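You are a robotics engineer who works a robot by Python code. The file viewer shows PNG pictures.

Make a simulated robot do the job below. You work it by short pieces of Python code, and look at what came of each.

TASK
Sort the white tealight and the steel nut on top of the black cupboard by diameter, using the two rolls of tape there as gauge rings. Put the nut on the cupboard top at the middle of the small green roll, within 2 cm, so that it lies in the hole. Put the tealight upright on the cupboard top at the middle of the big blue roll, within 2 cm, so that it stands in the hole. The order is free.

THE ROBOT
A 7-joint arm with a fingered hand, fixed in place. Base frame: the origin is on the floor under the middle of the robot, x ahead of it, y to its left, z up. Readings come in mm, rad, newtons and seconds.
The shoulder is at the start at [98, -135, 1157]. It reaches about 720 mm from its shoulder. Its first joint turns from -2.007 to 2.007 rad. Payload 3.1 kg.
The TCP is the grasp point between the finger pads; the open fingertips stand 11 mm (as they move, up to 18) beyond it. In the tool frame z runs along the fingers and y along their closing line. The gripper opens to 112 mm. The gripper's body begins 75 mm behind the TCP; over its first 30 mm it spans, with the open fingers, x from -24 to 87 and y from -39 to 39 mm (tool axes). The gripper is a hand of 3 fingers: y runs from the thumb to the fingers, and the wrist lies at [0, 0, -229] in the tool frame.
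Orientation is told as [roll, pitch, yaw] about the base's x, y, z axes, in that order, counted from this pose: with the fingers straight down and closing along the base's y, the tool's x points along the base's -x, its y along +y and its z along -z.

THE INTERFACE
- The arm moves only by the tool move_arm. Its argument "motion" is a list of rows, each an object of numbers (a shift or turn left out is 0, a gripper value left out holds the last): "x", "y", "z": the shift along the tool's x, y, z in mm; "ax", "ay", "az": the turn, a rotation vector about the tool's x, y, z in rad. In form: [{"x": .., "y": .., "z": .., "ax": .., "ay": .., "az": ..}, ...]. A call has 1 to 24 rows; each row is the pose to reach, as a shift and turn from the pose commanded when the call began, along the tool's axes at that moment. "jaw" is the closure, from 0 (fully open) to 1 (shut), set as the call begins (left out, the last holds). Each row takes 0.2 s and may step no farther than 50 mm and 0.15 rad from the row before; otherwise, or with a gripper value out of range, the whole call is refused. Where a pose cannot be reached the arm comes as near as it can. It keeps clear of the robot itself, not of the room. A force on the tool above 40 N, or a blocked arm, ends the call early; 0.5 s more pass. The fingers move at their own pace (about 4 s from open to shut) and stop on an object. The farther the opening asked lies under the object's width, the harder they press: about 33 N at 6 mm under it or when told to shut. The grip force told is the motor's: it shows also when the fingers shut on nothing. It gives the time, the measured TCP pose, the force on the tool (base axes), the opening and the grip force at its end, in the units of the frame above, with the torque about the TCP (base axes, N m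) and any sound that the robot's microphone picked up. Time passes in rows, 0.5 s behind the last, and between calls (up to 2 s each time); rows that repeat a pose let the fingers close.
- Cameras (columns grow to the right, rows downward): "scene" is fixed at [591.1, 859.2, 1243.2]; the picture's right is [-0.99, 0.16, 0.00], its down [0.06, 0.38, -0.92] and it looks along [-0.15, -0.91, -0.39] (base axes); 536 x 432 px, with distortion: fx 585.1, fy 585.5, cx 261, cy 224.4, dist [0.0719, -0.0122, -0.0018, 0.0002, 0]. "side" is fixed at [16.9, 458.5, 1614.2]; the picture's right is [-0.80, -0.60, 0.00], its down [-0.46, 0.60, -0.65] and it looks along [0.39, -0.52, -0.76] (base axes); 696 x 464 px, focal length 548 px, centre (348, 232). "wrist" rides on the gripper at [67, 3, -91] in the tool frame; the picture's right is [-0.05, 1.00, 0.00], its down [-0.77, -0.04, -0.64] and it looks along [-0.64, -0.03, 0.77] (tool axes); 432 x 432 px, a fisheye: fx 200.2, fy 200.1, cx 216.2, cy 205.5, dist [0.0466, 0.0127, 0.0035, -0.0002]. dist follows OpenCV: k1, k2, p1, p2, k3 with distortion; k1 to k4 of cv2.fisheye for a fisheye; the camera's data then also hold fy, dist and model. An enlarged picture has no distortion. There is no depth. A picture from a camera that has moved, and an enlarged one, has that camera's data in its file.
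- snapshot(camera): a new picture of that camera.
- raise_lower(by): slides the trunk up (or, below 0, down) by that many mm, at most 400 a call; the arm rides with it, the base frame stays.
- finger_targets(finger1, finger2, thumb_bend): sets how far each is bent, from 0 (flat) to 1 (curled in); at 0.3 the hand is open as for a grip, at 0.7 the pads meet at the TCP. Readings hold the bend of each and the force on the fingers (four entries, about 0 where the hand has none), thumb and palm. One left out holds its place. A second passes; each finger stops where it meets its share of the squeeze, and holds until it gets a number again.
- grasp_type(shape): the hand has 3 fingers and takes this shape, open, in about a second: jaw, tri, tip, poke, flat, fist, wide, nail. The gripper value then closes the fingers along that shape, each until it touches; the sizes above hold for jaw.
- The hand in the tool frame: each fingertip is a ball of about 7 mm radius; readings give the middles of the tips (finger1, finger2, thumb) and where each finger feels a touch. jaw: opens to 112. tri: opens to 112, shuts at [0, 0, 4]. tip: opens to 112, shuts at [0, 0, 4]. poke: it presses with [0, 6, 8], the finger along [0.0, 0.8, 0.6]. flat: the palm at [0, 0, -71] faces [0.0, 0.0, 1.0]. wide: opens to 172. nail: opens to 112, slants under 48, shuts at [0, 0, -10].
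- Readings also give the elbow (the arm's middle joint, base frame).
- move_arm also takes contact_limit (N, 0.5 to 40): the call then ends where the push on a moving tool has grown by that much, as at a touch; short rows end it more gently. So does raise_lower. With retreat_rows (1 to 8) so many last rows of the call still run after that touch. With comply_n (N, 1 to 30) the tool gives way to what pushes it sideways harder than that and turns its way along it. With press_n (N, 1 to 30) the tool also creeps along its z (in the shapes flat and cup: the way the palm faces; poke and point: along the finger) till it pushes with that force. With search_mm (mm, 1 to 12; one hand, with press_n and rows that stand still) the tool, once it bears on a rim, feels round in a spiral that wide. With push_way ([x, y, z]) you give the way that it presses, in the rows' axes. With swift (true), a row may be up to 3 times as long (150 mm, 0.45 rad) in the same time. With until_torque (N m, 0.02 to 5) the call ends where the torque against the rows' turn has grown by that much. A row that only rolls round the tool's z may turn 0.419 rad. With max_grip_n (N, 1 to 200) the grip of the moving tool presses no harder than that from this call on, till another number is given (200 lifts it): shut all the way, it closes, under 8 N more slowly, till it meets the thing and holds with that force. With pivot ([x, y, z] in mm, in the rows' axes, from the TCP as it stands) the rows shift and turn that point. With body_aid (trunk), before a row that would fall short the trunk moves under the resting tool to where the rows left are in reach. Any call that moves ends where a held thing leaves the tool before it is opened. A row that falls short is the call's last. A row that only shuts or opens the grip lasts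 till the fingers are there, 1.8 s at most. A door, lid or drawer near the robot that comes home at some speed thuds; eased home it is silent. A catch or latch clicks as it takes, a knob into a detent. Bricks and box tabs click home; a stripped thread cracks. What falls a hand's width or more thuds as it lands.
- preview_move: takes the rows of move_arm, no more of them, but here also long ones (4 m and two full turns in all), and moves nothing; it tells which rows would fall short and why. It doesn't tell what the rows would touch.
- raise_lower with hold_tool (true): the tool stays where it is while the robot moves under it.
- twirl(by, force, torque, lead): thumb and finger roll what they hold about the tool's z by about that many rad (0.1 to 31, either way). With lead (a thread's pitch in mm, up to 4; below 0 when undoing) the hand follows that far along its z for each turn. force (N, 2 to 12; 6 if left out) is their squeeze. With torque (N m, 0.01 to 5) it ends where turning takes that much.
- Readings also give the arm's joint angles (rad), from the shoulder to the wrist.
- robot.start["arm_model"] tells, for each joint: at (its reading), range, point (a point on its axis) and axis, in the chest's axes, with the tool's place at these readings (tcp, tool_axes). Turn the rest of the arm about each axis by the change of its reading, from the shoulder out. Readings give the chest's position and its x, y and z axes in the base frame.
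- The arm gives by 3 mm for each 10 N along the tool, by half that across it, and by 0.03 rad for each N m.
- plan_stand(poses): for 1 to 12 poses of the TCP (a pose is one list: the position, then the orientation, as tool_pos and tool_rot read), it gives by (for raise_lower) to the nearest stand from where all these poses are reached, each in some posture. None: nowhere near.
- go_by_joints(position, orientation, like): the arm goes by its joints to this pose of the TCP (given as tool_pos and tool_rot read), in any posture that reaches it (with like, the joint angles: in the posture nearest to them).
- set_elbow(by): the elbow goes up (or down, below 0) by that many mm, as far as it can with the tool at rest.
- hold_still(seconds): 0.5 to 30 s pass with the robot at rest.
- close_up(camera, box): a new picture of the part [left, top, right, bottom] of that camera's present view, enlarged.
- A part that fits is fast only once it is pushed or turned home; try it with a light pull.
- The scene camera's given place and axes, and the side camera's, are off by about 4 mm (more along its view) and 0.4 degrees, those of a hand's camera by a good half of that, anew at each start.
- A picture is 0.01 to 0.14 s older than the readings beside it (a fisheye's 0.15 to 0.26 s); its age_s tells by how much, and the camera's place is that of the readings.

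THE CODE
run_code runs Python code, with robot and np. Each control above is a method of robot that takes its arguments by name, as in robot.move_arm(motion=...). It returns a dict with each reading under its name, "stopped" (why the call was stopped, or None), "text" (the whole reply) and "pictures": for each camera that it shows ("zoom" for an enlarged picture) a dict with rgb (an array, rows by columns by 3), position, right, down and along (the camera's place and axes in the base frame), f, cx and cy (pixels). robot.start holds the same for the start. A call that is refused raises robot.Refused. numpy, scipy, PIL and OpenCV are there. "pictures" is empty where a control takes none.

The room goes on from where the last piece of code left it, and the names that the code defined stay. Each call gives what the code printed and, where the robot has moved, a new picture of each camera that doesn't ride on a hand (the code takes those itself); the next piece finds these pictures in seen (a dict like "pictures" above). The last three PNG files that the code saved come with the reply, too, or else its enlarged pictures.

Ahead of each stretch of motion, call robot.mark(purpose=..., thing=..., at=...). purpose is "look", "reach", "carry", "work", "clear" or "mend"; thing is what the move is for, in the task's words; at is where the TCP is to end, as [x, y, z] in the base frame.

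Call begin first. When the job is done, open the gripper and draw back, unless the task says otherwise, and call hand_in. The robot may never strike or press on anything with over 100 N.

Request:
begin()

```text
The code runs in /workdir/runs/start0.
t: 0.0
tool_pos: [374.0, -342.1, 1099.6]
tool_rot: [0.002, 0.0, -0.001]
contact_force: [0.2, -0.1, 0.1]
wrist_torque: [-0.01, 0.0, -0.03]
finger_gap: 111.9
grasp_force: 0.1
shape: jaw
bend: [0.3, 0.3, 0.3]
finger forces: [0.0, 0.0, 0.0, 0.1, 0.0, 0.1]
fingertips: [[10.0, 62.0, 4.6], [-10.5, 62.1, 5.7], [0.6, -63.0, 4.4]]
joint angles: [1.3, -0.658, 0.391, 1.559, 0.002, 1.192, -2.215]
elbow: [194.8, -208.7, 1380.3]
trunk travel left (down, up): [-754.0, 236.0]
chest position: [0.2, -0.3, 1177.3]
chest axes: [[1.0, -0.0002, -0.0005], [0.0002, 1.0, 0.001], [0.0005, -0.001, 1.0]]
at 0 s; pictures: scene, side
```

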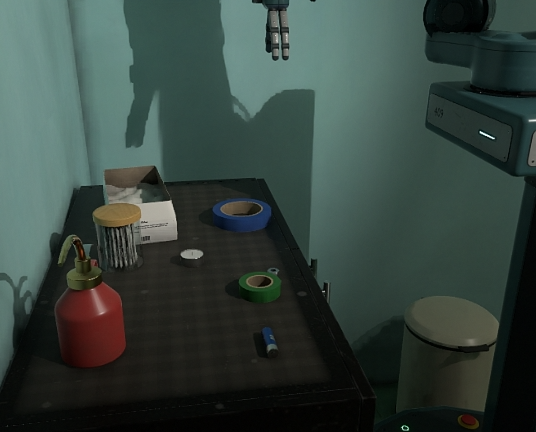

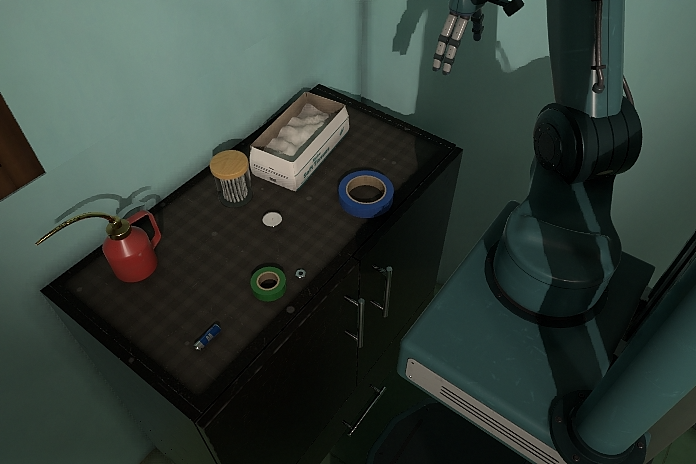

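```python
from PIL import Image
print({k:v for k,v in robot.start.items() if k not in ('pictures','text')})
for k,p in robot.start['pictures'].items():
    print(k,{a:b for a,b in p.items() if a!='rgb'})
z1=robot.close_up(camera='side',box=[235,245,325,315])
z2=robot.close_up(camera='scene',box=[220,245,310,315])
for z in (z1,z2):
    print({a:b for a,b in z['pictures']['zoom'].items() if a!='rgb'}, z['pictures']['zoom']['rgb'].shape)
```

```text
{'stopped': None, 't': 0.0, 'tool_pos': [374.0, -342.1, 1099.6], 'tool_rot': [0.002, 0.0, -0.001], 'contact_force': [0.2, -0.1, 0.1], 'wrist_torque': [-0.01, 0.0, -0.03], 'finger_gap': 111.9, 'grasp_force': 0.1, 'shape': 'jaw', 'bend': [0.3, 0.3, 0.3], 'finger forces': [0.0, 0.0, 0.0, 0.1, 0.0, 0.1], 'fingertips': [[10.0, 62.0, 4.6], [-10.5, 62.1, 5.7], [0.6, -63.0, 4.4]], 'joint angles': [1.3, -0.658, 0.391, 1.559, 0.002, 1.192, -2.215], 'elbow': [194.8, -208.7, 1380.3], 'trunk travel left (down, up)': [-754.0, 236.0], 'chest position': [0.2, -0.3, 1177.3], 'chest axes': [[1.0, -0.0002, -0.0005], [0.0002, 1.0, 0.001], [0.0005, -0.001, 1.0]], 'arm_model': {'at': [1.2994, -0.65712, 0.39026, 1.55875, 0.00105, 1.19189, -2.2157], 'range': [[-1.95477, 1.95477], [-2.35619, 2.35619], [-0.31416, 2.70526], [0.03491, 2.56563], [-2.86234, 2.86234], [-2.00713, 2.00713], [-3.00197, 3.00197]], 'point': [[59.4, 1.1, -99.9], [96.9, -133.7, -19.7], [96.9, -133.7, 0.3], [193.3, -205.6, 205.5], [257.3, -253.5, 209.8], [372.3, -339.5, 152.9], [372.4, -339.6, 82.9]], 'axis': [[0.0005, -0.001, -1.0], [0.0005, -0.001, -1.0], [0.599, 0.8007, -0.0005], [0.599, 0.8007, -0.0005], [0.7444, -0.5571, -0.3682], [0.5993, 0.8005, 0.0004], [0.0018, -0.0008, -1.0]], 'slides': [False, False, False, False, False, False, False], 'tcp': [372.7, -339.7, -75.8], 'tool_axes':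 [[-1.0, -0.0022, -0.0018], [-0.0022, 1.0, -0.0008], [0.0018, -0.0008, -1.0]]}}
scene {'position': array([ 591.1,  859.2, 1243.2]), 'right': array([-0.9874,  0.1582,  0.    ]), 'down': array([ 0.0614,  0.383 , -0.9217]), 'along': array([-0.1458, -0.9101, -0.3878]), 'f': 585.1, 'cx': 261.0, 'cy': 224.4, 'fy': 585.5, 'dist': array([ 0.0719, -0.0122, -0.0018,  0.0002,  0.    ]), 'model': 'radial', 'age_s': 0.093}
wrist {'position': array([ 306.5, -339.3, 1190.2]), 'right': array([0.0438, 0.999 , 0.0014]), 'down': array([ 0.7713, -0.0347,  0.6356]), 'along': array([ 0.635 , -0.0268, -0.7721]), 'f': 200.2, 'cx': 216.2, 'cy': 205.5, 'fy': 200.1, 'dist': array([ 0.0466,  0.0127,  0.0035, -0.0002]), 'model': 'fisheye', 'age_s': 0.193}
side {'position': array([  16.9,  458.5, 1614.2]), 'right': array([-0.7976, -0.6032,  0.    ]), 'down': array([-0.4573,  0.6046, -0.6523]), 'along': array([ 0.3935, -0.5202, -0.758 ]), 'f': 547.7, 'cx': 348.0, 'cy': 232.0, 'age_s': 0.11}
{'position': array([  16.9,  458.5, 1614.2]), 'right': array([-0.7976, -0.6032,  0.    ]), 'down': array([-0.4573,  0.6046, -0.6523]), 'along': array([ 0.3935, -0.5202, -0.758 ]), 'f': 3630.6, 'cx': 798.7, 'cy': -86.2, 'age_s': 0.11} (464, 696, 3)
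{'position': array([ 591.1,  859.2, 1243.2]), 'right': array([-0.9874,  0.1582,  0.    ]), 'down': array([ 0.0614,  0.383 , -0.9217]), 'along': array([-0.1458, -0.9101, -0.3878]), 'f': 3485.8, 'cx': 244.1, 'cy': -114.0, 'age_s': 0.093} (434, 536, 3)
at 0 s; pictures: 002_zoom.png, 003_zoom.png
```

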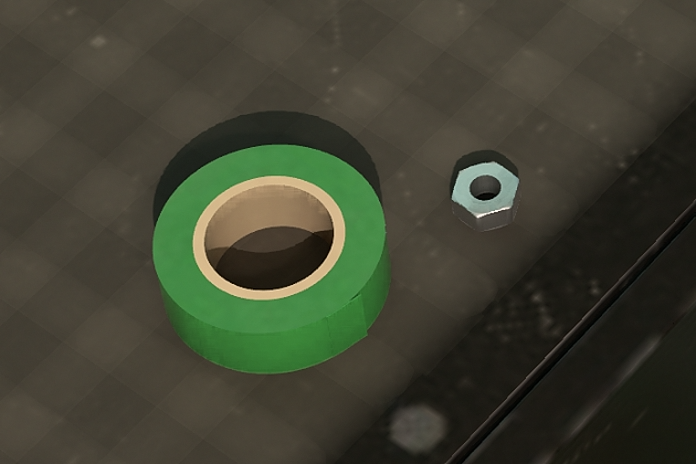

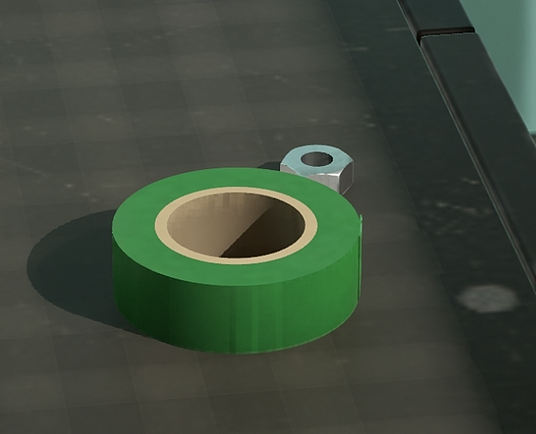

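```python
Z={}
Z['g_side']=z1['pictures']['zoom'];Z['g_scene']=z2['pictures']['zoom']
Z['b_side']=robot.close_up(camera='side',box=[321,160,411,230])['pictures']['zoom']
Z['b_scene']=robot.close_up(camera='scene',box=[197,180,287,250])['pictures']['zoom']
```

```text
at 0 s; pictures: 004_zoom.png, 005_zoom.png
```

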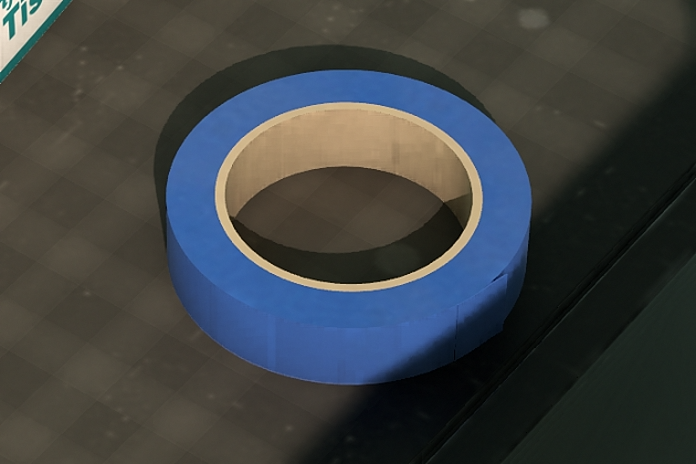

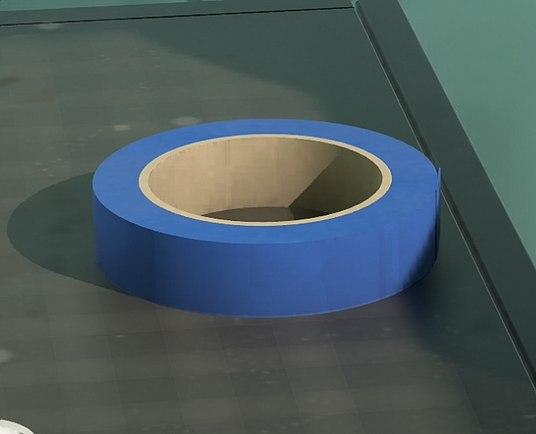

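```python
Z['t_side']=robot.close_up(camera='side',box=[227,185,317,255])['pictures']['zoom']
Z['t_scene']=robot.close_up(camera='scene',box=[147,222,237,292])['pictures']['zoom']
```

```text
at 0 s; pictures: 006_zoom.png, 007_zoom.png
```

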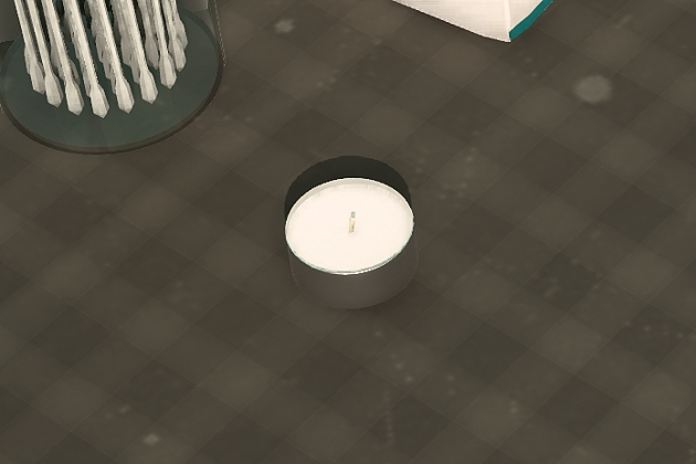

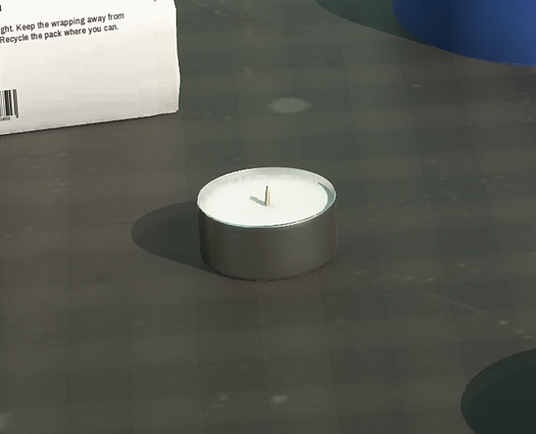

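```python
w=robot.snapshot(camera='wrist')['pictures']['wrist']
Image.fromarray(w['rgb']).resize((864,864),Image.LANCZOS).save('w0.png')
```

```text
at 0 s; pictures: w0.png
```

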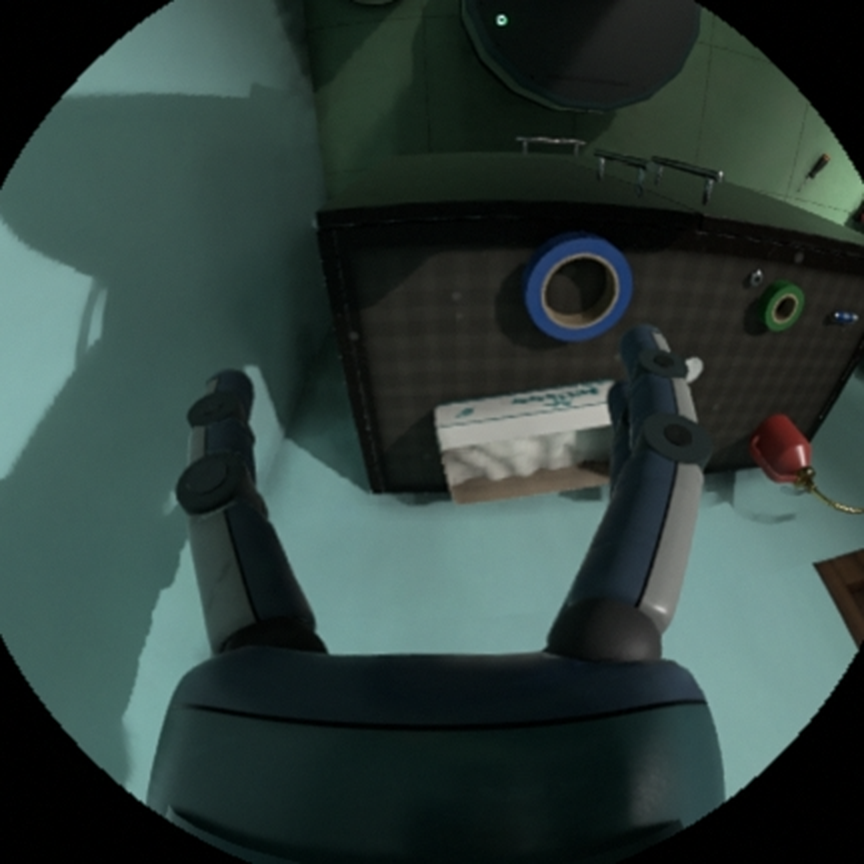

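```python
import cv2
def ray(p,u,v):
    if p.get('model')=='fisheye':
        K=np.array([[p['f'],0,p['cx']],[0,p['fy'],p['cy']],[0,0,1]])
        x,y=cv2.fisheye.undistortPoints(np.array([[[u,v]]],float),K,np.array(p['dist']))[0,0]
    elif p.get('model')=='radial':
        K=np.array([[p['f'],0,p['cx']],[0,p['fy'],p['cy']],[0,0,1]])
        x,y=cv2.undistortPoints(np.array([[[u,v]]],float),K,np.array(p['dist']))[0,0]
    else:
        x,y=(u-p['cx'])/p['f'],(v-p['cy'])/p['f']
    d=p['right']*x+p['down']*y+p['along']
    return np.array(p['position'],float),d/np.linalg.norm(d)
def proj(p,X):
    X=np.atleast_2d(X)-p['position']
    c=np.stack([X@p['right'],X@p['down'],X@p['along']],1)
    if p.get('model')=='fisheye':
        K=np.array([[p['f'],0,p['cx']],[0,p['fy'],p['cy']],[0,0,1]])
        return cv2.fisheye.projectPoints(c[None],np.zeros(3),np.zeros(3),K,np.array(p['dist']))[0][0]
    if p.get('model')=='radial':
        K=np.array([[p['f'],0,p['cx']],[0,p['fy'],p['cy']],[0,0,1]])
        return cv2.projectPoints(c,np.zeros(3),np.zeros(3),K,np.array(p['dist']))[0][:,0]
    return np.stack([p['cx']+p['f']*c[:,0]/c[:,2],p['cy']+p['f']*c[:,1]/c[:,2]],1)
def tri(rs):
    A=np.zeros((3,3));b=np.zeros(3)
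    for o,d in rs:
        M=np.eye(3)-np.outer(d,d);A+=M;b+=M@o
    X=np.linalg.solve(A,b)
    return X,[round(float(np.linalg.norm(np.cross(X-o,d))),1) for o,d in rs]
def onz(p,u,v,z):
    o,d=ray(p,u,v);return o+d*(z-o[2])/d[2]
np.set_printoptions(precision=1,suppress=True)
print('green',tri([ray(Z['g_side'],269,237.5),ray(Z['g_scene'],236,225)]))
print('nut',tri([ray(Z['g_side'],485.5,187.5),ray(Z['g_scene'],316.5,159)]))
print('blue',tri([ray(Z['b_side'],349,196),ray(Z['b_scene'],265,179)]))
print('tea',tri([ray(Z['t_side'],350,226),ray(Z['t_scene'],267,197)]))
Z['b_w0']=robot.close_up(camera='wrist',box=[250,105,330,185])['pictures']['zoom']
Z['g_w0']=robot.close_up(camera='wrist',box=[355,115,420,180])['pictures']['zoom']
for k in ('b_w0','g_w0'): print({a:b for a,b in Z[k].items() if a!='rgb'})
```

```text
green (array([470.6,  92.6, 824.3]), [0.3, 0.3])
nut (array([440.6,  39.9, 813.8]), [0.5, 0.5])
blue (array([ 461.5, -190.2,  832. ]), [0.4, 0.4])
tea (array([565.5, -22.4, 822.6]), [0.1, 0.1])
{'position': array([ 306.5, -339.3, 1190.2]), 'right': array([0., 1., 0.]), 'down': array([ 0.8, -0. ,  0.6]), 'along': array([ 0.6, -0. , -0.8]), 'f': 848.2, 'cx': -144.9, 'cy': 514.5, 'age_s': 0.193}
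{'position': array([ 306.5, -339.3, 1190.2]), 'right': array([0., 1., 0.]), 'down': array([ 0.8, -0. ,  0.6]), 'along': array([ 0.6, -0. , -0.8]), 'f': 572.8, 'cx': -462.6, 'cy': 457.1, 'age_s': 0.193}
at 0 s; pictures: 009_zoom.png, 010_zoom.png
```

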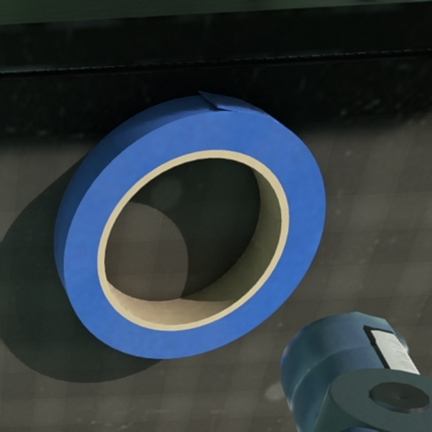

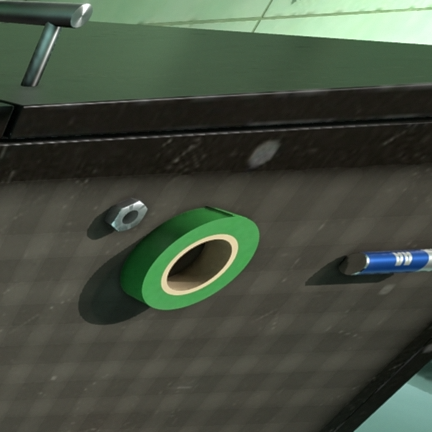

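```python
print('green',tri([ray(Z['g_side'],269,237.5),ray(Z['g_scene'],236,225),ray(Z['g_w0'],200,264)]))
print('nut',tri([ray(Z['g_side'],485.5,187.5),ray(Z['g_scene'],316.5,159),ray(Z['g_w0'],130,216)]))
print('blue',tri([ray(Z['b_side'],349,196),ray(Z['b_scene'],265,179),ray(Z['b_w0'],194,241)]))
from scipy.optimize import least_squares
def circ(p,pts,z):
    P=np.array([onz(p,u,v,z)[:2] for u,v in pts])
    r=least_squares(lambda a:np.linalg.norm(P-a[:2],axis=1)-a[2],[*P.mean(0),20])
    return r.x
print('g out',circ(Z['g_side'],[(152.5,245),(385,228),(275,144),(265,333)],824.3))
print('g in',circ(Z['g_side'],[(204,241),(334,234),(272,184),(266,290)],824.3))
print('g in',circ(Z['g_scene'],[(167,227),(305,224),(236,192),(236,258)],824.3))
print('b out',circ(Z['b_side'],[(166,200),(531,200),(349,69),(349,328)],832))
print('b in',circ(Z['b_side'],[(225,196),(473,199),(349,109),(349,284)],832))
print('b in',circ(Z['b_scene'],[(149,181),(381,178),(265,138),(265,222)],832))
print('t',circ(Z['t_side'],[(285.5,229),(414,222),(352,178),(348,274)],822.6))
print('t',circ(Z['t_scene'],[(197,201),(337,193),(267,167),(267,227)],822.6))
# bottom heights
def botz(p,u,v,c,r):
    from scipy.optimize import brentq
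    zs=np.arange(790,822,.1); e=[abs(np.linalg.norm(onz(p,u,v,z)[:2]-c)-r) for z in zs]; return zs[int(np.argmin(e))]
print(botz(Z['g_side'],268,374,np.array([470.6,92.6]),31.5),botz(Z['g_scene'],236,353,np.array([470.6,92.6]),31.5))
print(botz(Z['b_side'],349,385,np.array([461.5,-190.2]),56),botz(Z['b_scene'],265,317,np.array([461.5,-190.2]),56))
print(botz(Z['t_side'],352,308,np.array([565.5,-22.4]),19),botz(Z['t_scene'],268,280,np.array([565.5,-22.4]),19))
Z['n_side']=robot.close_up(camera='side',box=[283,262,319,286])['pictures']['zoom']
Z['n_scene']=robot.close_up(camera='scene',box=[258,258,288,282])['pictures']['zoom']
```

```text
green (array([469.5,  90.4, 821.5]), [2.9, 1.2, 3.5])
nut (array([439.7,  36.8, 810.5]), [3.2, 1.1, 3.2])
blue (array([ 460.5, -195.1,  828.1]), [3.9, 1.5, 4.1])
g out [471.1  92.2  30.9]
g in [471.1  92.1  17.3]
g in [470.4  92.7  17.4]
b out [ 462.5 -191.    55.7]
b in [ 462.3 -191.    37.7]
b in [ 461.2 -189.5   37.6]
t [565.5 -22.4  18.9]
t [565.5 -22.9  19.3]
807.0000000000039 805.5000000000035
808.7000000000043 807.1000000000039
807.500000000004 806.5000000000038
at 0 s; pictures: 011_zoom.png, 012_zoom.png
```

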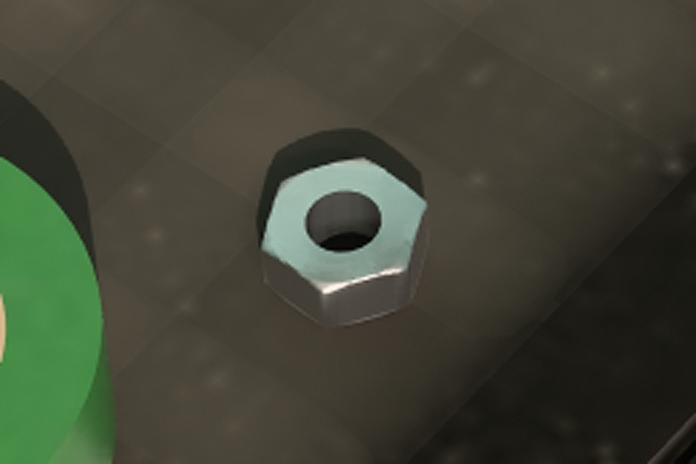

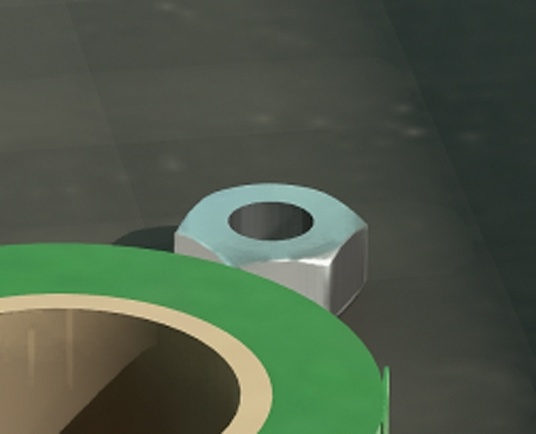

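```python
cs=np.array([onz(Z['n_side'],u,v,813) for u,v in [(362,158),(427,205),(408,270),(325,291),(262,247),(283,182)]])
c=cs.mean(0);print(c)
for q in cs: print(np.linalg.norm((q-c)[:2]).round(1), np.degrees(np.arctan2(q[1]-c[1],q[0]-c[0])).round(1))
S=robot.start['pictures']
print('jar lid',tri([ray(S['side'],229,163),ray(S['scene'],117,212)]))
print('box corner bottom',onz(S['side'],296,191,806),onz(S['scene'],177,239,806))
print('box corner top',tri([ray(S['side'],294,163),ray(S['scene'],172,201)]))
Z['h_side']=robot.close_up(camera='side',box=[400,0,535,90])['pictures']['zoom']
Z['h_scene']=robot.close_up(camera='scene',box=[235,0,325,72])['pictures']['zoom']
print(robot.plan_stand(poses=[[565,-22,815,0,0,0],[461,-191,815,0,0,0],[440,40,800,0,0,0.8],[470,92,820,0,0,0.8],[565,-22,920,0,0,0]]))
```

```text
[441.1  39.5 813. ]
9.6 -61.6
9.6 -125.7
9.8 177.4
9.3 116.7
9.6 55.5
9.5 -2.6
jar lid (array([679.3, -35. , 898.3]), [0.7, 0.7])
box corner bottom [ 590.7 -120.7  806. ] [ 588.2 -123.4  806. ]
box corner top (array([ 592.9, -125.3,  879.2]), [0.1, 0.1])
{'stopped': None, 'text': 'by: None', 'by': None, 'pictures': {}}
at 0 s; pictures: scene, side, 013_zoom.png, 014_zoom.png
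```

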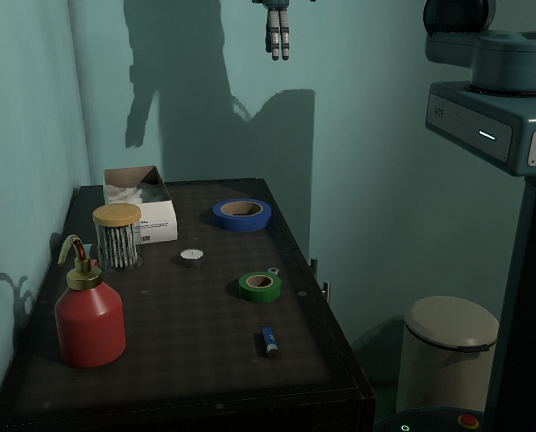

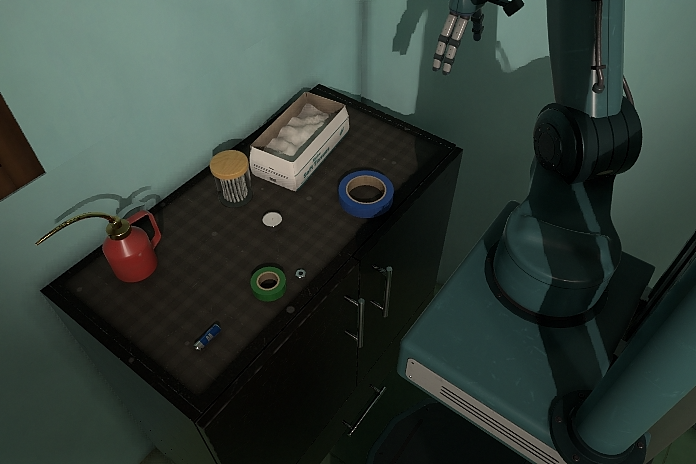

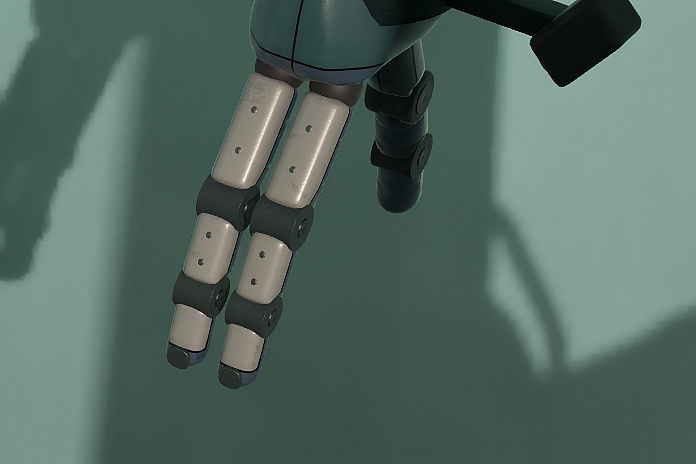

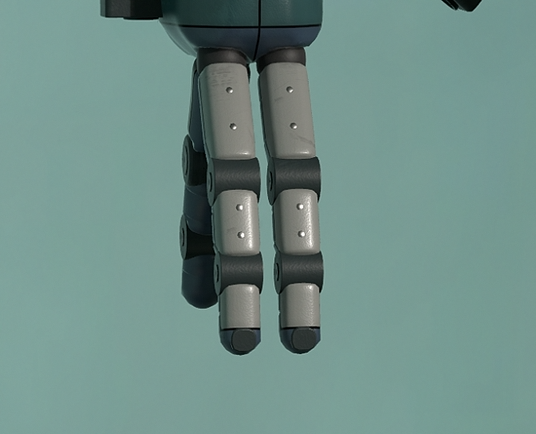

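```python
from scipy.spatial.transform import Rotation as Rot
R0=np.diag([-1.,1,-1])
def Rm(rpy): return Rot.from_euler('xyz',rpy).as_matrix()@R0
cmd={'p':np.array(robot.start['tool_pos'],float),'R':Rm(robot.start['tool_rot'])}
def row(p,R):
    d=cmd['R'].T@(np.array(p,float)-cmd['p']); a=Rot.from_matrix(cmd['R'].T@R).as_rotvec()
    return dict(x=float(d[0]),y=float(d[1]),z=float(d[2]),ax=float(a[0]),ay=float(a[1]),az=float(a[2]))
for P in [[565,-22,815,0,0,0],[565,-22,920,0,0,0],[461,-191,815,0,0,0],[440,40,805,0,0,1.0],[470,92,820,0,0,1.0],[440,40,805,0,0,0]]:
    print(P,robot.plan_stand(poses=[P])['text'])
    print('   ',robot.preview_move(motion=[row(P[:3],Rm(P[3:]))])['text'])
```

```text
[565, -22, 815, 0, 0, 0] by: None
    every row is in reach
fingertips at the last pose, as now bent (base frame): [[553.0, 41.0, 810.0], [573.0, 41.0, 810.0], [564.0, -84.0, 812.0]]
[565, -22, 920, 0, 0, 0] by: None
    every row is in reach
fingertips at the last pose, as now bent (base frame): [[553.0, 41.0, 915.0], [573.0, 42.0, 915.0], [564.0, -83.0, 917.0]]
[461, -191, 815, 0, 0, 0] by: 0.0
    every row is in reach
fingertips at the last pose, as now bent (base frame): [[450.0, -128.0, 810.0], [470.0, -128.0, 810.0], [460.0, -253.0, 812.0]]
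[440, 40, 805, 0, 0, 1.0] by: -100.0
    every row is in reach
fingertips at the last pose, as now bent (base frame): [[381.0, 66.0, 800.0], [391.0, 83.0, 800.0], [491.0, 7.0, 801.0]]
[470, 92, 820, 0, 0, 1.0] by: -100.0
    every row is in reach
fingertips at the last pose, as now bent (base frame): [[411.0, 118.0, 815.0], [421.0, 135.0, 815.0], [521.0, 59.0, 816.0]]
[440, 40, 805, 0, 0, 0] by: -100.0
    every row is in reach
fingertips at the last pose, as now bent (base frame): [[428.0, 103.0, 800.0], [448.0, 103.0, 800.0], [439.0, -22.0, 801.0]]
at 0 s; pictures: scene, side
```

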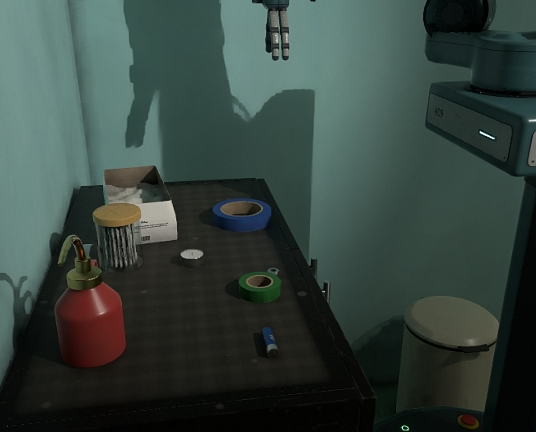

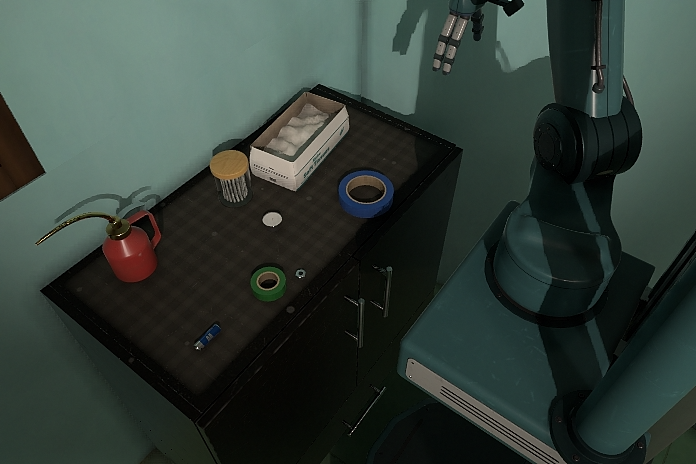

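```python
from scipy.spatial.transform import Slerp
from math import comb
last=robot.start
def sync(r):
    global last
    last=r; cmd['p']=np.array(r['tool_pos'],float); cmd['R']=Rm(r['tool_rot'])
def path(ctrl,R1,vmax=42,nmin=3):
    P=np.array([cmd['p']]+[np.array(c,float) for c in ctrl]);k=len(P)-1
    t=np.linspace(0,1,400)
    B=sum(comb(k,i)*((1-t)**(k-i)*t**i)[:,None]*P[i] for i in range(k+1))
    s=np.r_[0,np.cumsum(np.linalg.norm(np.diff(B,axis=0),axis=1))]
    ang=np.linalg.norm(Rot.from_matrix(cmd['R'].T@R1).as_rotvec())
    n=int(min(24,max(nmin,np.ceil(1.5*s[-1]/vmax),np.ceil(1.5*ang/0.13))))
    sl=Slerp([0,1],Rot.from_matrix([cmd['R'],R1]))
    rows=[]
    for i in range(1,n+1):
        u=i/n;u=3*u*u-2*u**3
        p=[np.interp(u*s[-1],s,B[:,j]) for j in range(3)]
        rows.append(row(p,sl(min(u,1)).as_matrix()))
    return rows
def show(r): print(r['text'])
rows=path([[555,-40,1000],[565,-23,868]],Rm([0,0,0]))
print(len(rows),robot.preview_move(motion=rows)['text'])
robot.mark(purpose='reach',thing='white tealight',at=[565,-23,819])
r=robot.move_arm(motion=rows,jaw=0.46);sync(r);show(r)
w1=robot.snapshot(camera='wrist')['pictures']['wrist']
Image.fromarray(w1['rgb']).resize((864,864),Image.LANCZOS).save('w1.png')
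```

```text
17 every row is in reach
fingertips at the last pose, as now bent (base frame): [[553.0, 40.0, 863.0], [573.0, 40.0, 863.0], [564.0, -85.0, 865.0]]
t: 4.4
tool_pos: [564.5, -23.5, 868.9]
tool_rot: [0.0, 0.0, -0.001]
contact_force: [-0.4, 0.2, 0.3]
wrist_torque: [0.03, 0.04, 0.0]
finger_gap: 59.9
grasp_force: 0.0
shape: jaw
bend: [0.49, 0.49, 0.5]
finger forces: [0.1, 0.0, 0.1, 0.0, 0.1, 0.0]
fingertips: [[9.7, 36.9, 4.1], [-10.2, 36.5, 4.6], [0.2, -38.5, 2.9]]
joint angles: [0.628, -0.778, 1.094, 1.368, 0.002, 0.675, -1.424]
elbow: [395.7, -50.0, 1258.2]
joints allow a turn about the tool's z of: [4.538, -1.571]
trunk travel left (down, up): [-754.0, 236.0]
chest position: [2.7, 0.8, 1177.6]
chest axes: [[1.0, 0.0, -0.0019], [0.0, 1.0, -0.0004], [0.0019, 0.0004, 1.0]]
at 4 s; pictures: scene, side, w1.png
```

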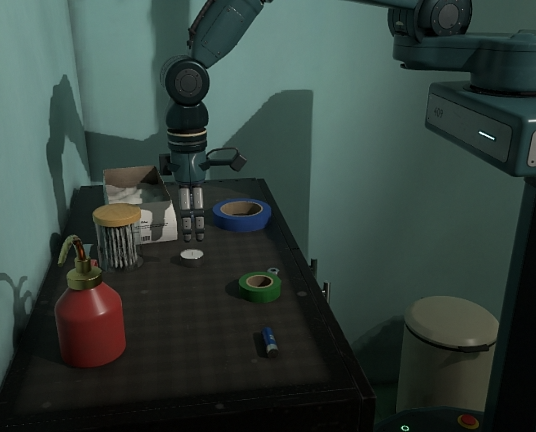

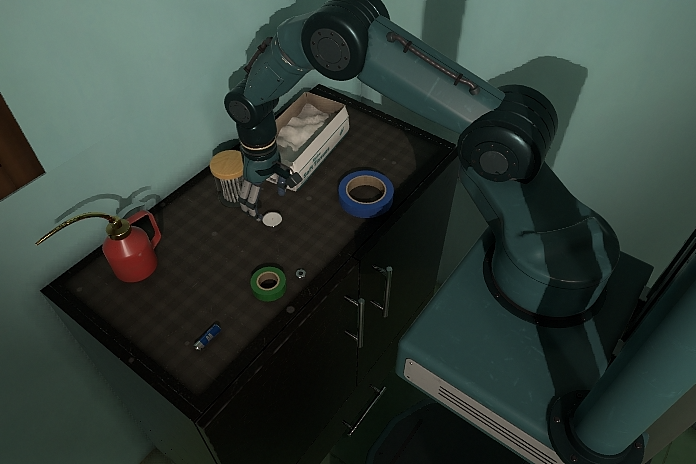

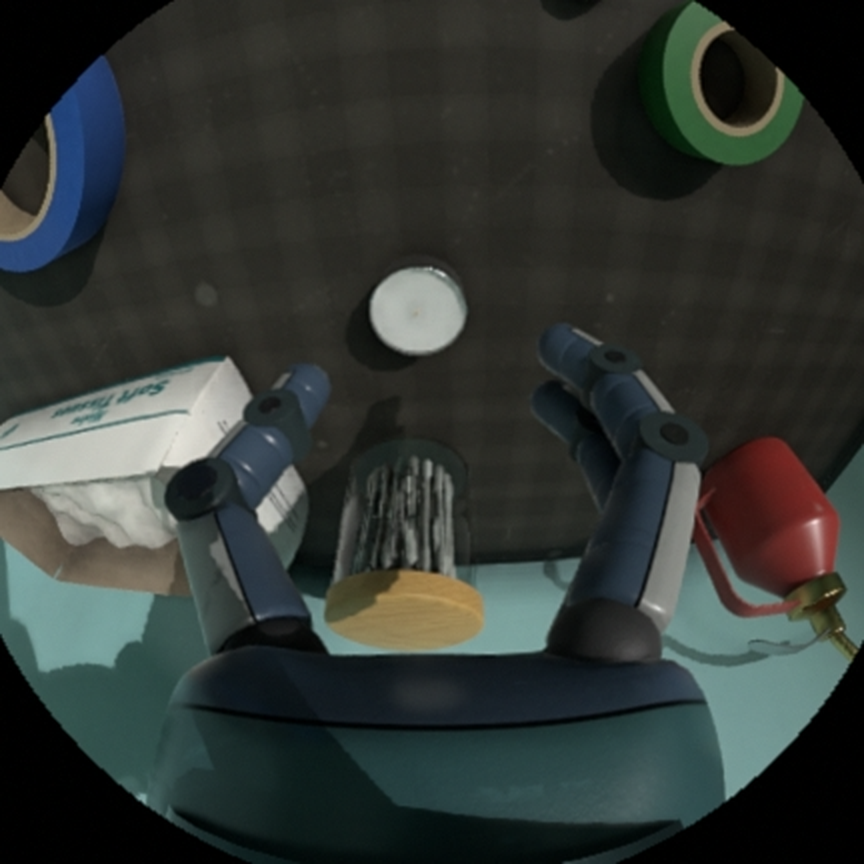

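```python
r1=last
Z['t1_w']=robot.close_up(camera='wrist',box=[76,70,356,350])['pictures']['zoom']
Z['t1_side']=robot.close_up(camera='side',box=[215,170,305,235])['pictures']['zoom']
Z['t1_scene']=robot.close_up(camera='scene',box=[147,200,237,272])['pictures']['zoom']
def tips(r): return np.array(r['tool_pos'])+np.array(r['fingertips'])@Rm(r['tool_rot']).T
def overlay(p,name,pts=(),circles=(),balls=(),s=2):
    im=cv2.resize(np.ascontiguousarray(p['rgb']),None,fx=s,fy=s,interpolation=cv2.INTER_CUBIC)
    for X in pts:
        u=proj(p,np.array(X,float))[0]*s;cv2.drawMarker(im,(int(u[0]),int(u[1])),(255,0,0),cv2.MARKER_CROSS,10,1)
    for X,rad in balls:
        u=proj(p,np.array(X,float))[0]*s; d=(X-p['position'])@p['along']
        cv2.circle(im,(int(u[0]),int(u[1])),int(rad*p['f']/d*s),(255,255,0),1,cv2.LINE_AA)
    for c,rad in circles:
        a=np.linspace(0,2*np.pi,80);X=np.array(c)+rad*np.stack([np.cos(a),np.sin(a),0*a],1)
        cv2.polylines(im,[(proj(p,X)*s).round().astype(np.int32)],True,(255,0,255),1,cv2.LINE_AA)
    Image.fromarray(im).save(name)
T=tips(r1);print(T)
for k in ('t1_w','t1_side','t1_scene'):
    overlay(Z[k],k+'.png',pts=T,balls=[(t,7) for t in T],circles=[([565.5,-22.4,822.6],19)])
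```

```text
[[554.8  13.4 864.8]
 [574.7  13.  864.3]
 [564.3 -62.  866. ]]
at 4 s; pictures: t1_w.png, t1_side.png, t1_scene.png
```

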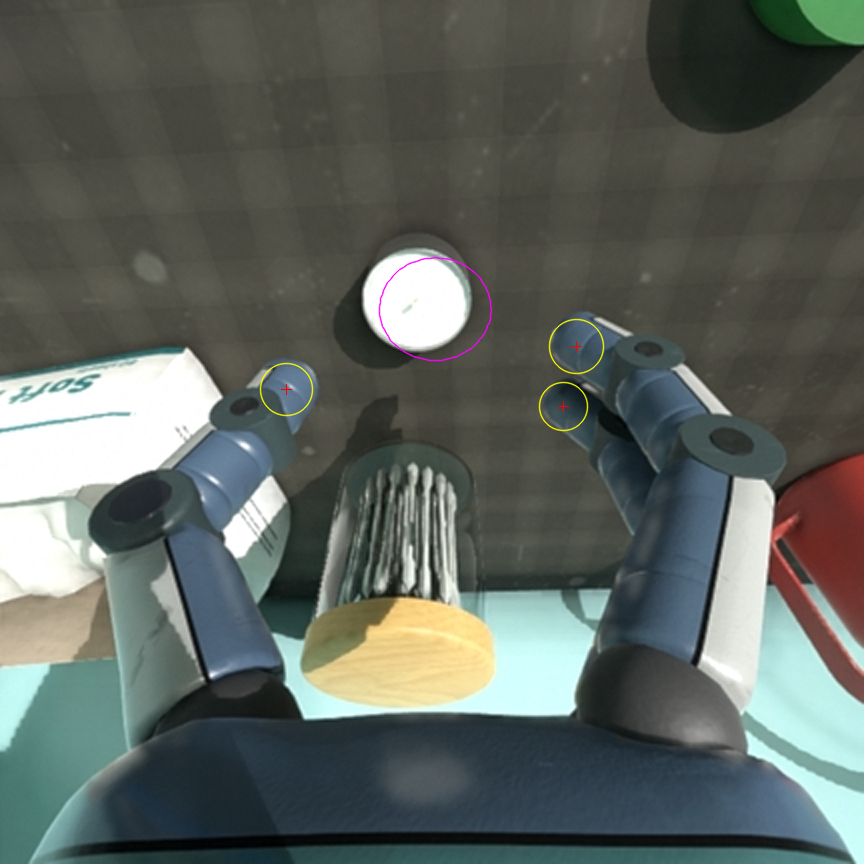

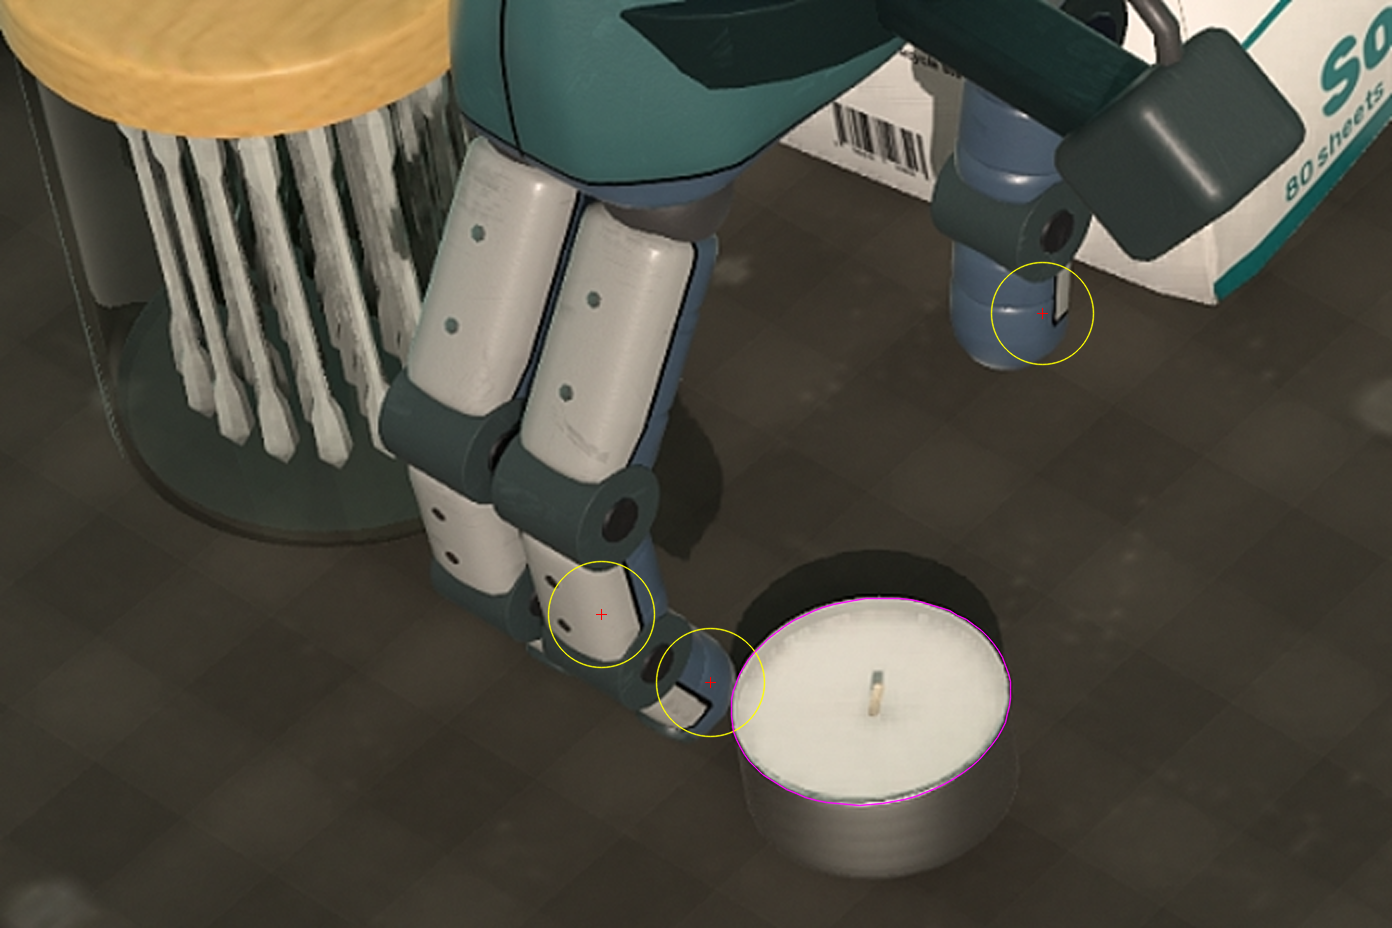

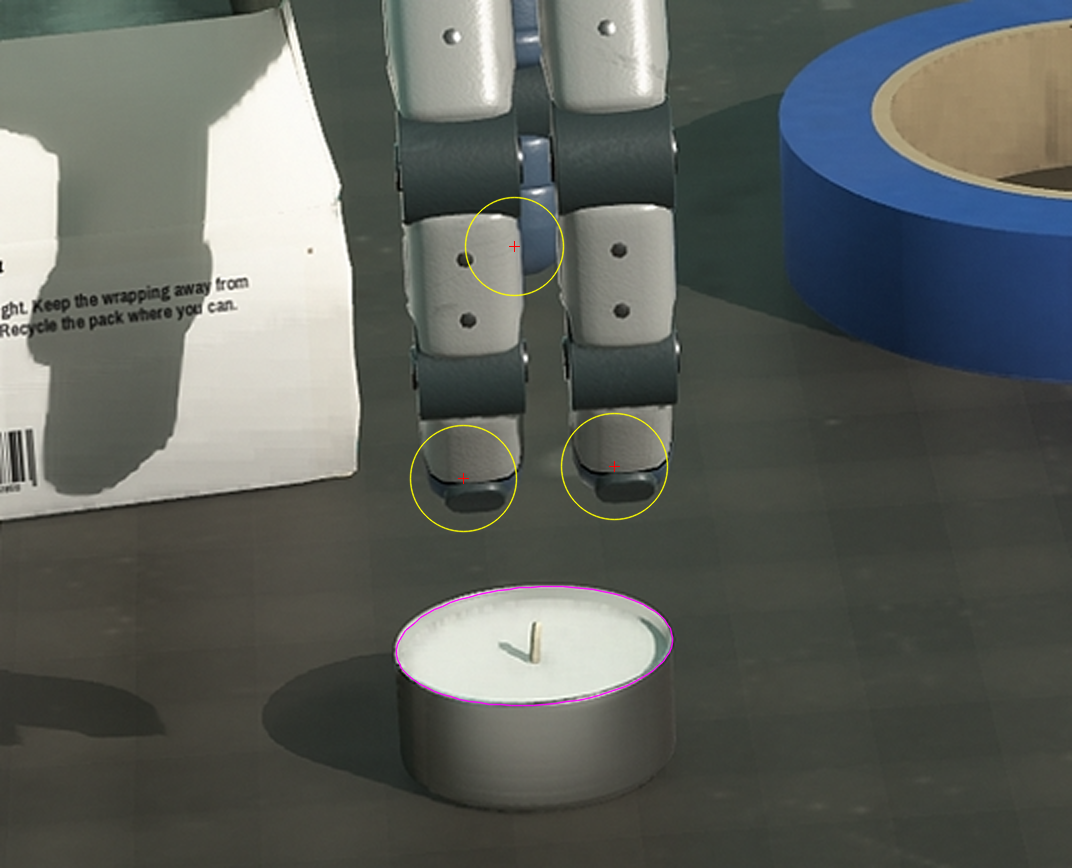

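```python
Z['w1']=w1
T0=tips(robot.start)
camof=lambda k:'side' if 'side' in k else 'scene' if 'scene' in k else 'wrist'
def corr(p,c):
    q=dict(p);A=np.stack([p['right'],p['down'],p['along']],1)
    q['position']=p['position']+A@c[:3];B=A@Rot.from_rotvec(c[3:]).as_matrix()
    q['right'],q['down'],q['along']=B.T;return q
obs=[('g_side','g',269,237.5),('g_scene','g',236,225),('g_w0','g',200,264),('w1','g',370,40),
('g_side','n',485.5,187.5),('g_scene','n',316.5,159),('g_w0','n',130,216),
('b_side','b',349,194.5),('b_scene','b',265,178),('b_w0','b',194,241),
('t_side','t',350,226),('t_scene','t',267,197),('t1_w','t',208.2,150.5),
('t1_w','bc',186/2,348/2),('t1_side','bc',1216/2,303/2),('t1_scene','bc',358/2,474/2),
('t1_w','sp',150/2,267/2),('t_side','sp',593,90),('t_scene','sp',289,105),
('t1_w','k3',648/2,349/2),('t1_side','k3',659/2,662/2),('t1_scene','k3',679/2,355/2),
('t1_w','k2',731/2,441/2),('t1_side','k2',619/2,519/2),('t1_scene','k2',676/2,149/2),
('t1_w','th3',243/2,405/2),('t1_side','th3',1057/2,230/2),
('t1_w',T[2],144,193.5),('t1_w',T[0],287.5,172.5),('t1_w',T[1],281.5,203),
('t1_side',T[2],1009/2,315/2),('t1_side',T[0],680/2,685/2),
('t1_scene',T[1],472/2,459/2),('t1_scene',T[0],623/2,448/2),
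('h_side',T0[1],187,349),('h_side',T0[0],239,369),('h_side',T0[2],399,192),
('h_scene',T0[1],240,334),('h_scene',T0[0],300,333),('h_scene',T0[2],202,288)]
def bundle(obs,verbose=True):
    names=sorted({o[1] for o in obs if isinstance(o[1],str)})
    X0=[tri([ray(Z[o[0]],o[2],o[3]) for o in obs if isinstance(o[1],str) and o[1]==n])[0] for n in names]
    cams=['side','scene','wrist'];sg=np.r_[[3,3,5,.005,.005,.005]*2,[1.5,1.5,2.5,.003,.003,.003]]
    def res(a):
        C={c:a[6*i:6*i+6]*sg[6*i:6*i+6] for i,c in enumerate(cams)};X=dict(zip(names,a[18:].reshape(-1,3)));e=[]
        for k,n,u,v in obs:
            p=corr(Z[k],C[camof(k)]);o,d=ray(p,u,v);P=X[n] if isinstance(n,str) else n
            s=0.5 if isinstance(n,str) else 0.7
            if k in('g_w0','b_w0','w1'): s=1.5
            e+=list(np.cross(P-o,d)/s)
        return np.r_[e,a[:18]]
    s=least_squares(res,np.r_[np.zeros(18),np.ravel(X0)])
    C={c:s.x[6*i:6*i+6]*sg[6*i:6*i+6] for i,c in enumerate(cams)};X=dict(zip(names,s.x[18:].reshape(-1,3)))
    if verbose:
        print(np.linalg.norm(s.fun[:-18].reshape(-1,3),axis=1));print(s.x[:18].reshape(3,6))
    return C,X
C,X=bundle(obs)
for n in X: print(n,X[n],' tool:',Rm(r1['tool_rot']).T@(X[n]-r1['tool_pos']))
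```

```text
[0.  0.2 0.7 0.3 0.2 0.2 0.3 0.5 0.4 1.4 0.2 0.9 1.1 0.8 0.2 1.  0.3 0.5
 0.5 0.3 0.4 0.4 0.6 0.4 0.6 0.2 0.2 1.4 1.6 1.1 0.6 0.6 0.8 0.5 0.9 1.1
 1.  2.2 0.2 1.2]
[[ 0.2 -0.3  0.5 -0.3  0.6  0.8]
 [-0.4 -0.   1.9 -0.7 -0.1 -0.2]
 [ 0.4  0.3  0.7 -1.  -1.1  0.7]]
b [ 461.8 -197.9  825. ]  tool: [ 102.5 -174.5   43.9]
bc [ 589.  -126.9  800.5]  tool: [ -24.6 -103.4   68.4]
g [471.1  87.5 819.3]  tool: [ 93.5 110.9  49.6]
k2 [546.6  24.3 910. ]  tool: [ 17.9  47.8 -41.1]
k3 [547.3  22.2 881.2]  tool: [ 17.3  45.7 -12.3]
n [441.1  34.4 808.3]  tool: [123.4  57.8  60.6]
sp [ 555.2 -126.9  799.8]  tool: [   9.2 -103.4   69.1]
t [565.8 -28.7 816.4]  tool: [-1.3 -5.2 52.5]
th3 [553.5 -62.4 887.2]  tool: [ 10.9 -38.9 -18.3]
at 4 s; pictures: none, as the robot has not moved
```

```python
robot.mark(purpose='reach',thing='white tealight',at=[565.8,-28.7,815.5])
rows=path([[565.8,-28.7,850],[565.8,-28.7,815.5]],Rm([0,0,0]),vmax=15)
r=robot.move_arm(motion=rows,jaw=0.53);sync(r);show(r)
if r['stopped'] is None and np.linalg.norm(cmd['p']-[565.8,-28.7,815.5])<2:
    r=robot.move_arm(motion=[{}],jaw=1.0,max_grip_n=6);sync(r);show(r)
Z['t2_w']=robot.close_up(camera='wrist',box=[116,100,316,300])['pictures']['zoom']
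Z['t2_side']=robot.close_up(camera='side',box=[227,180,317,245])['pictures']['zoom']
Z['t2_scene']=robot.close_up(camera='scene',box=[147,210,237,282])['pictures']['zoom']
```

```text
t: 6.0
tool_pos: [565.9, -27.5, 815.5]
tool_rot: [0.0, 0.0, -0.001]
contact_force: [0.0, 0.3, 0.1]
wrist_torque: [0.01, 0.03, 0.01]
finger_gap: 51.9
grasp_force: 0.0
shape: jaw
bend: [0.52, 0.52, 0.52]
finger forces: [0.1, 0.1, 0.0, 0.1, 0.0, 0.0]
fingertips: [[11.0, 33.3, 3.6], [-10.5, 33.4, 4.4], [-0.2, -33.6, 3.6]]
joint angles: [0.588, -0.717, 1.272, 1.272, 0.002, 0.593, -1.447]
elbow: [407.3, -48.8, 1214.8]
joints allow a turn about the tool's z of: [4.712, -1.571]
trunk travel left (down, up): [-754.0, 236.0]
chest position: [2.8, 0.9, 1177.6]
chest axes: [[1.0, 0.0, -0.002], [0.0, 1.0, -0.0005], [0.002, 0.0005, 1.0]]
t: 8.7
tool_pos: [565.8, -27.6, 815.7]
tool_rot: [0.0, 0.0, -0.001]
contact_force: [-0.8, -0.2, 0.9]
mean force: [-0.09, 0.05, 0.11]
wrist_torque: [0.01, -0.03, -0.01]
finger_gap: 0.2
grasp_force: 2.7
shape: jaw
bend: [0.71, 0.71, 0.7]
finger forces: [0.0, 0.0, 0.0, 0.1, 0.0, 0.0]
fingertips: [[9.3, 5.6, 4.5], [-10.1, 5.2, 3.7], [0.4, -2.1, 3.2]]
joint angles: [0.59, -0.717, 1.272, 1.272, 0.002, 0.595, -1.447]
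elbow: [407.3, -48.8, 1214.8]
joints allow a turn about the tool's z of: [4.712, -1.571]
trunk travel left (down, up): [-754.0, 236.0]
chest position: [2.8, 0.9, 1177.6]
chest axes: [[1.0, 0.0, -0.002], [0.0, 1.0, -0.0005], [0.002, 0.0005, 1.0]]
at 9 s; pictures: scene, side, 039_zoom.png, 040_zoom.png, 041_zoom.png
```

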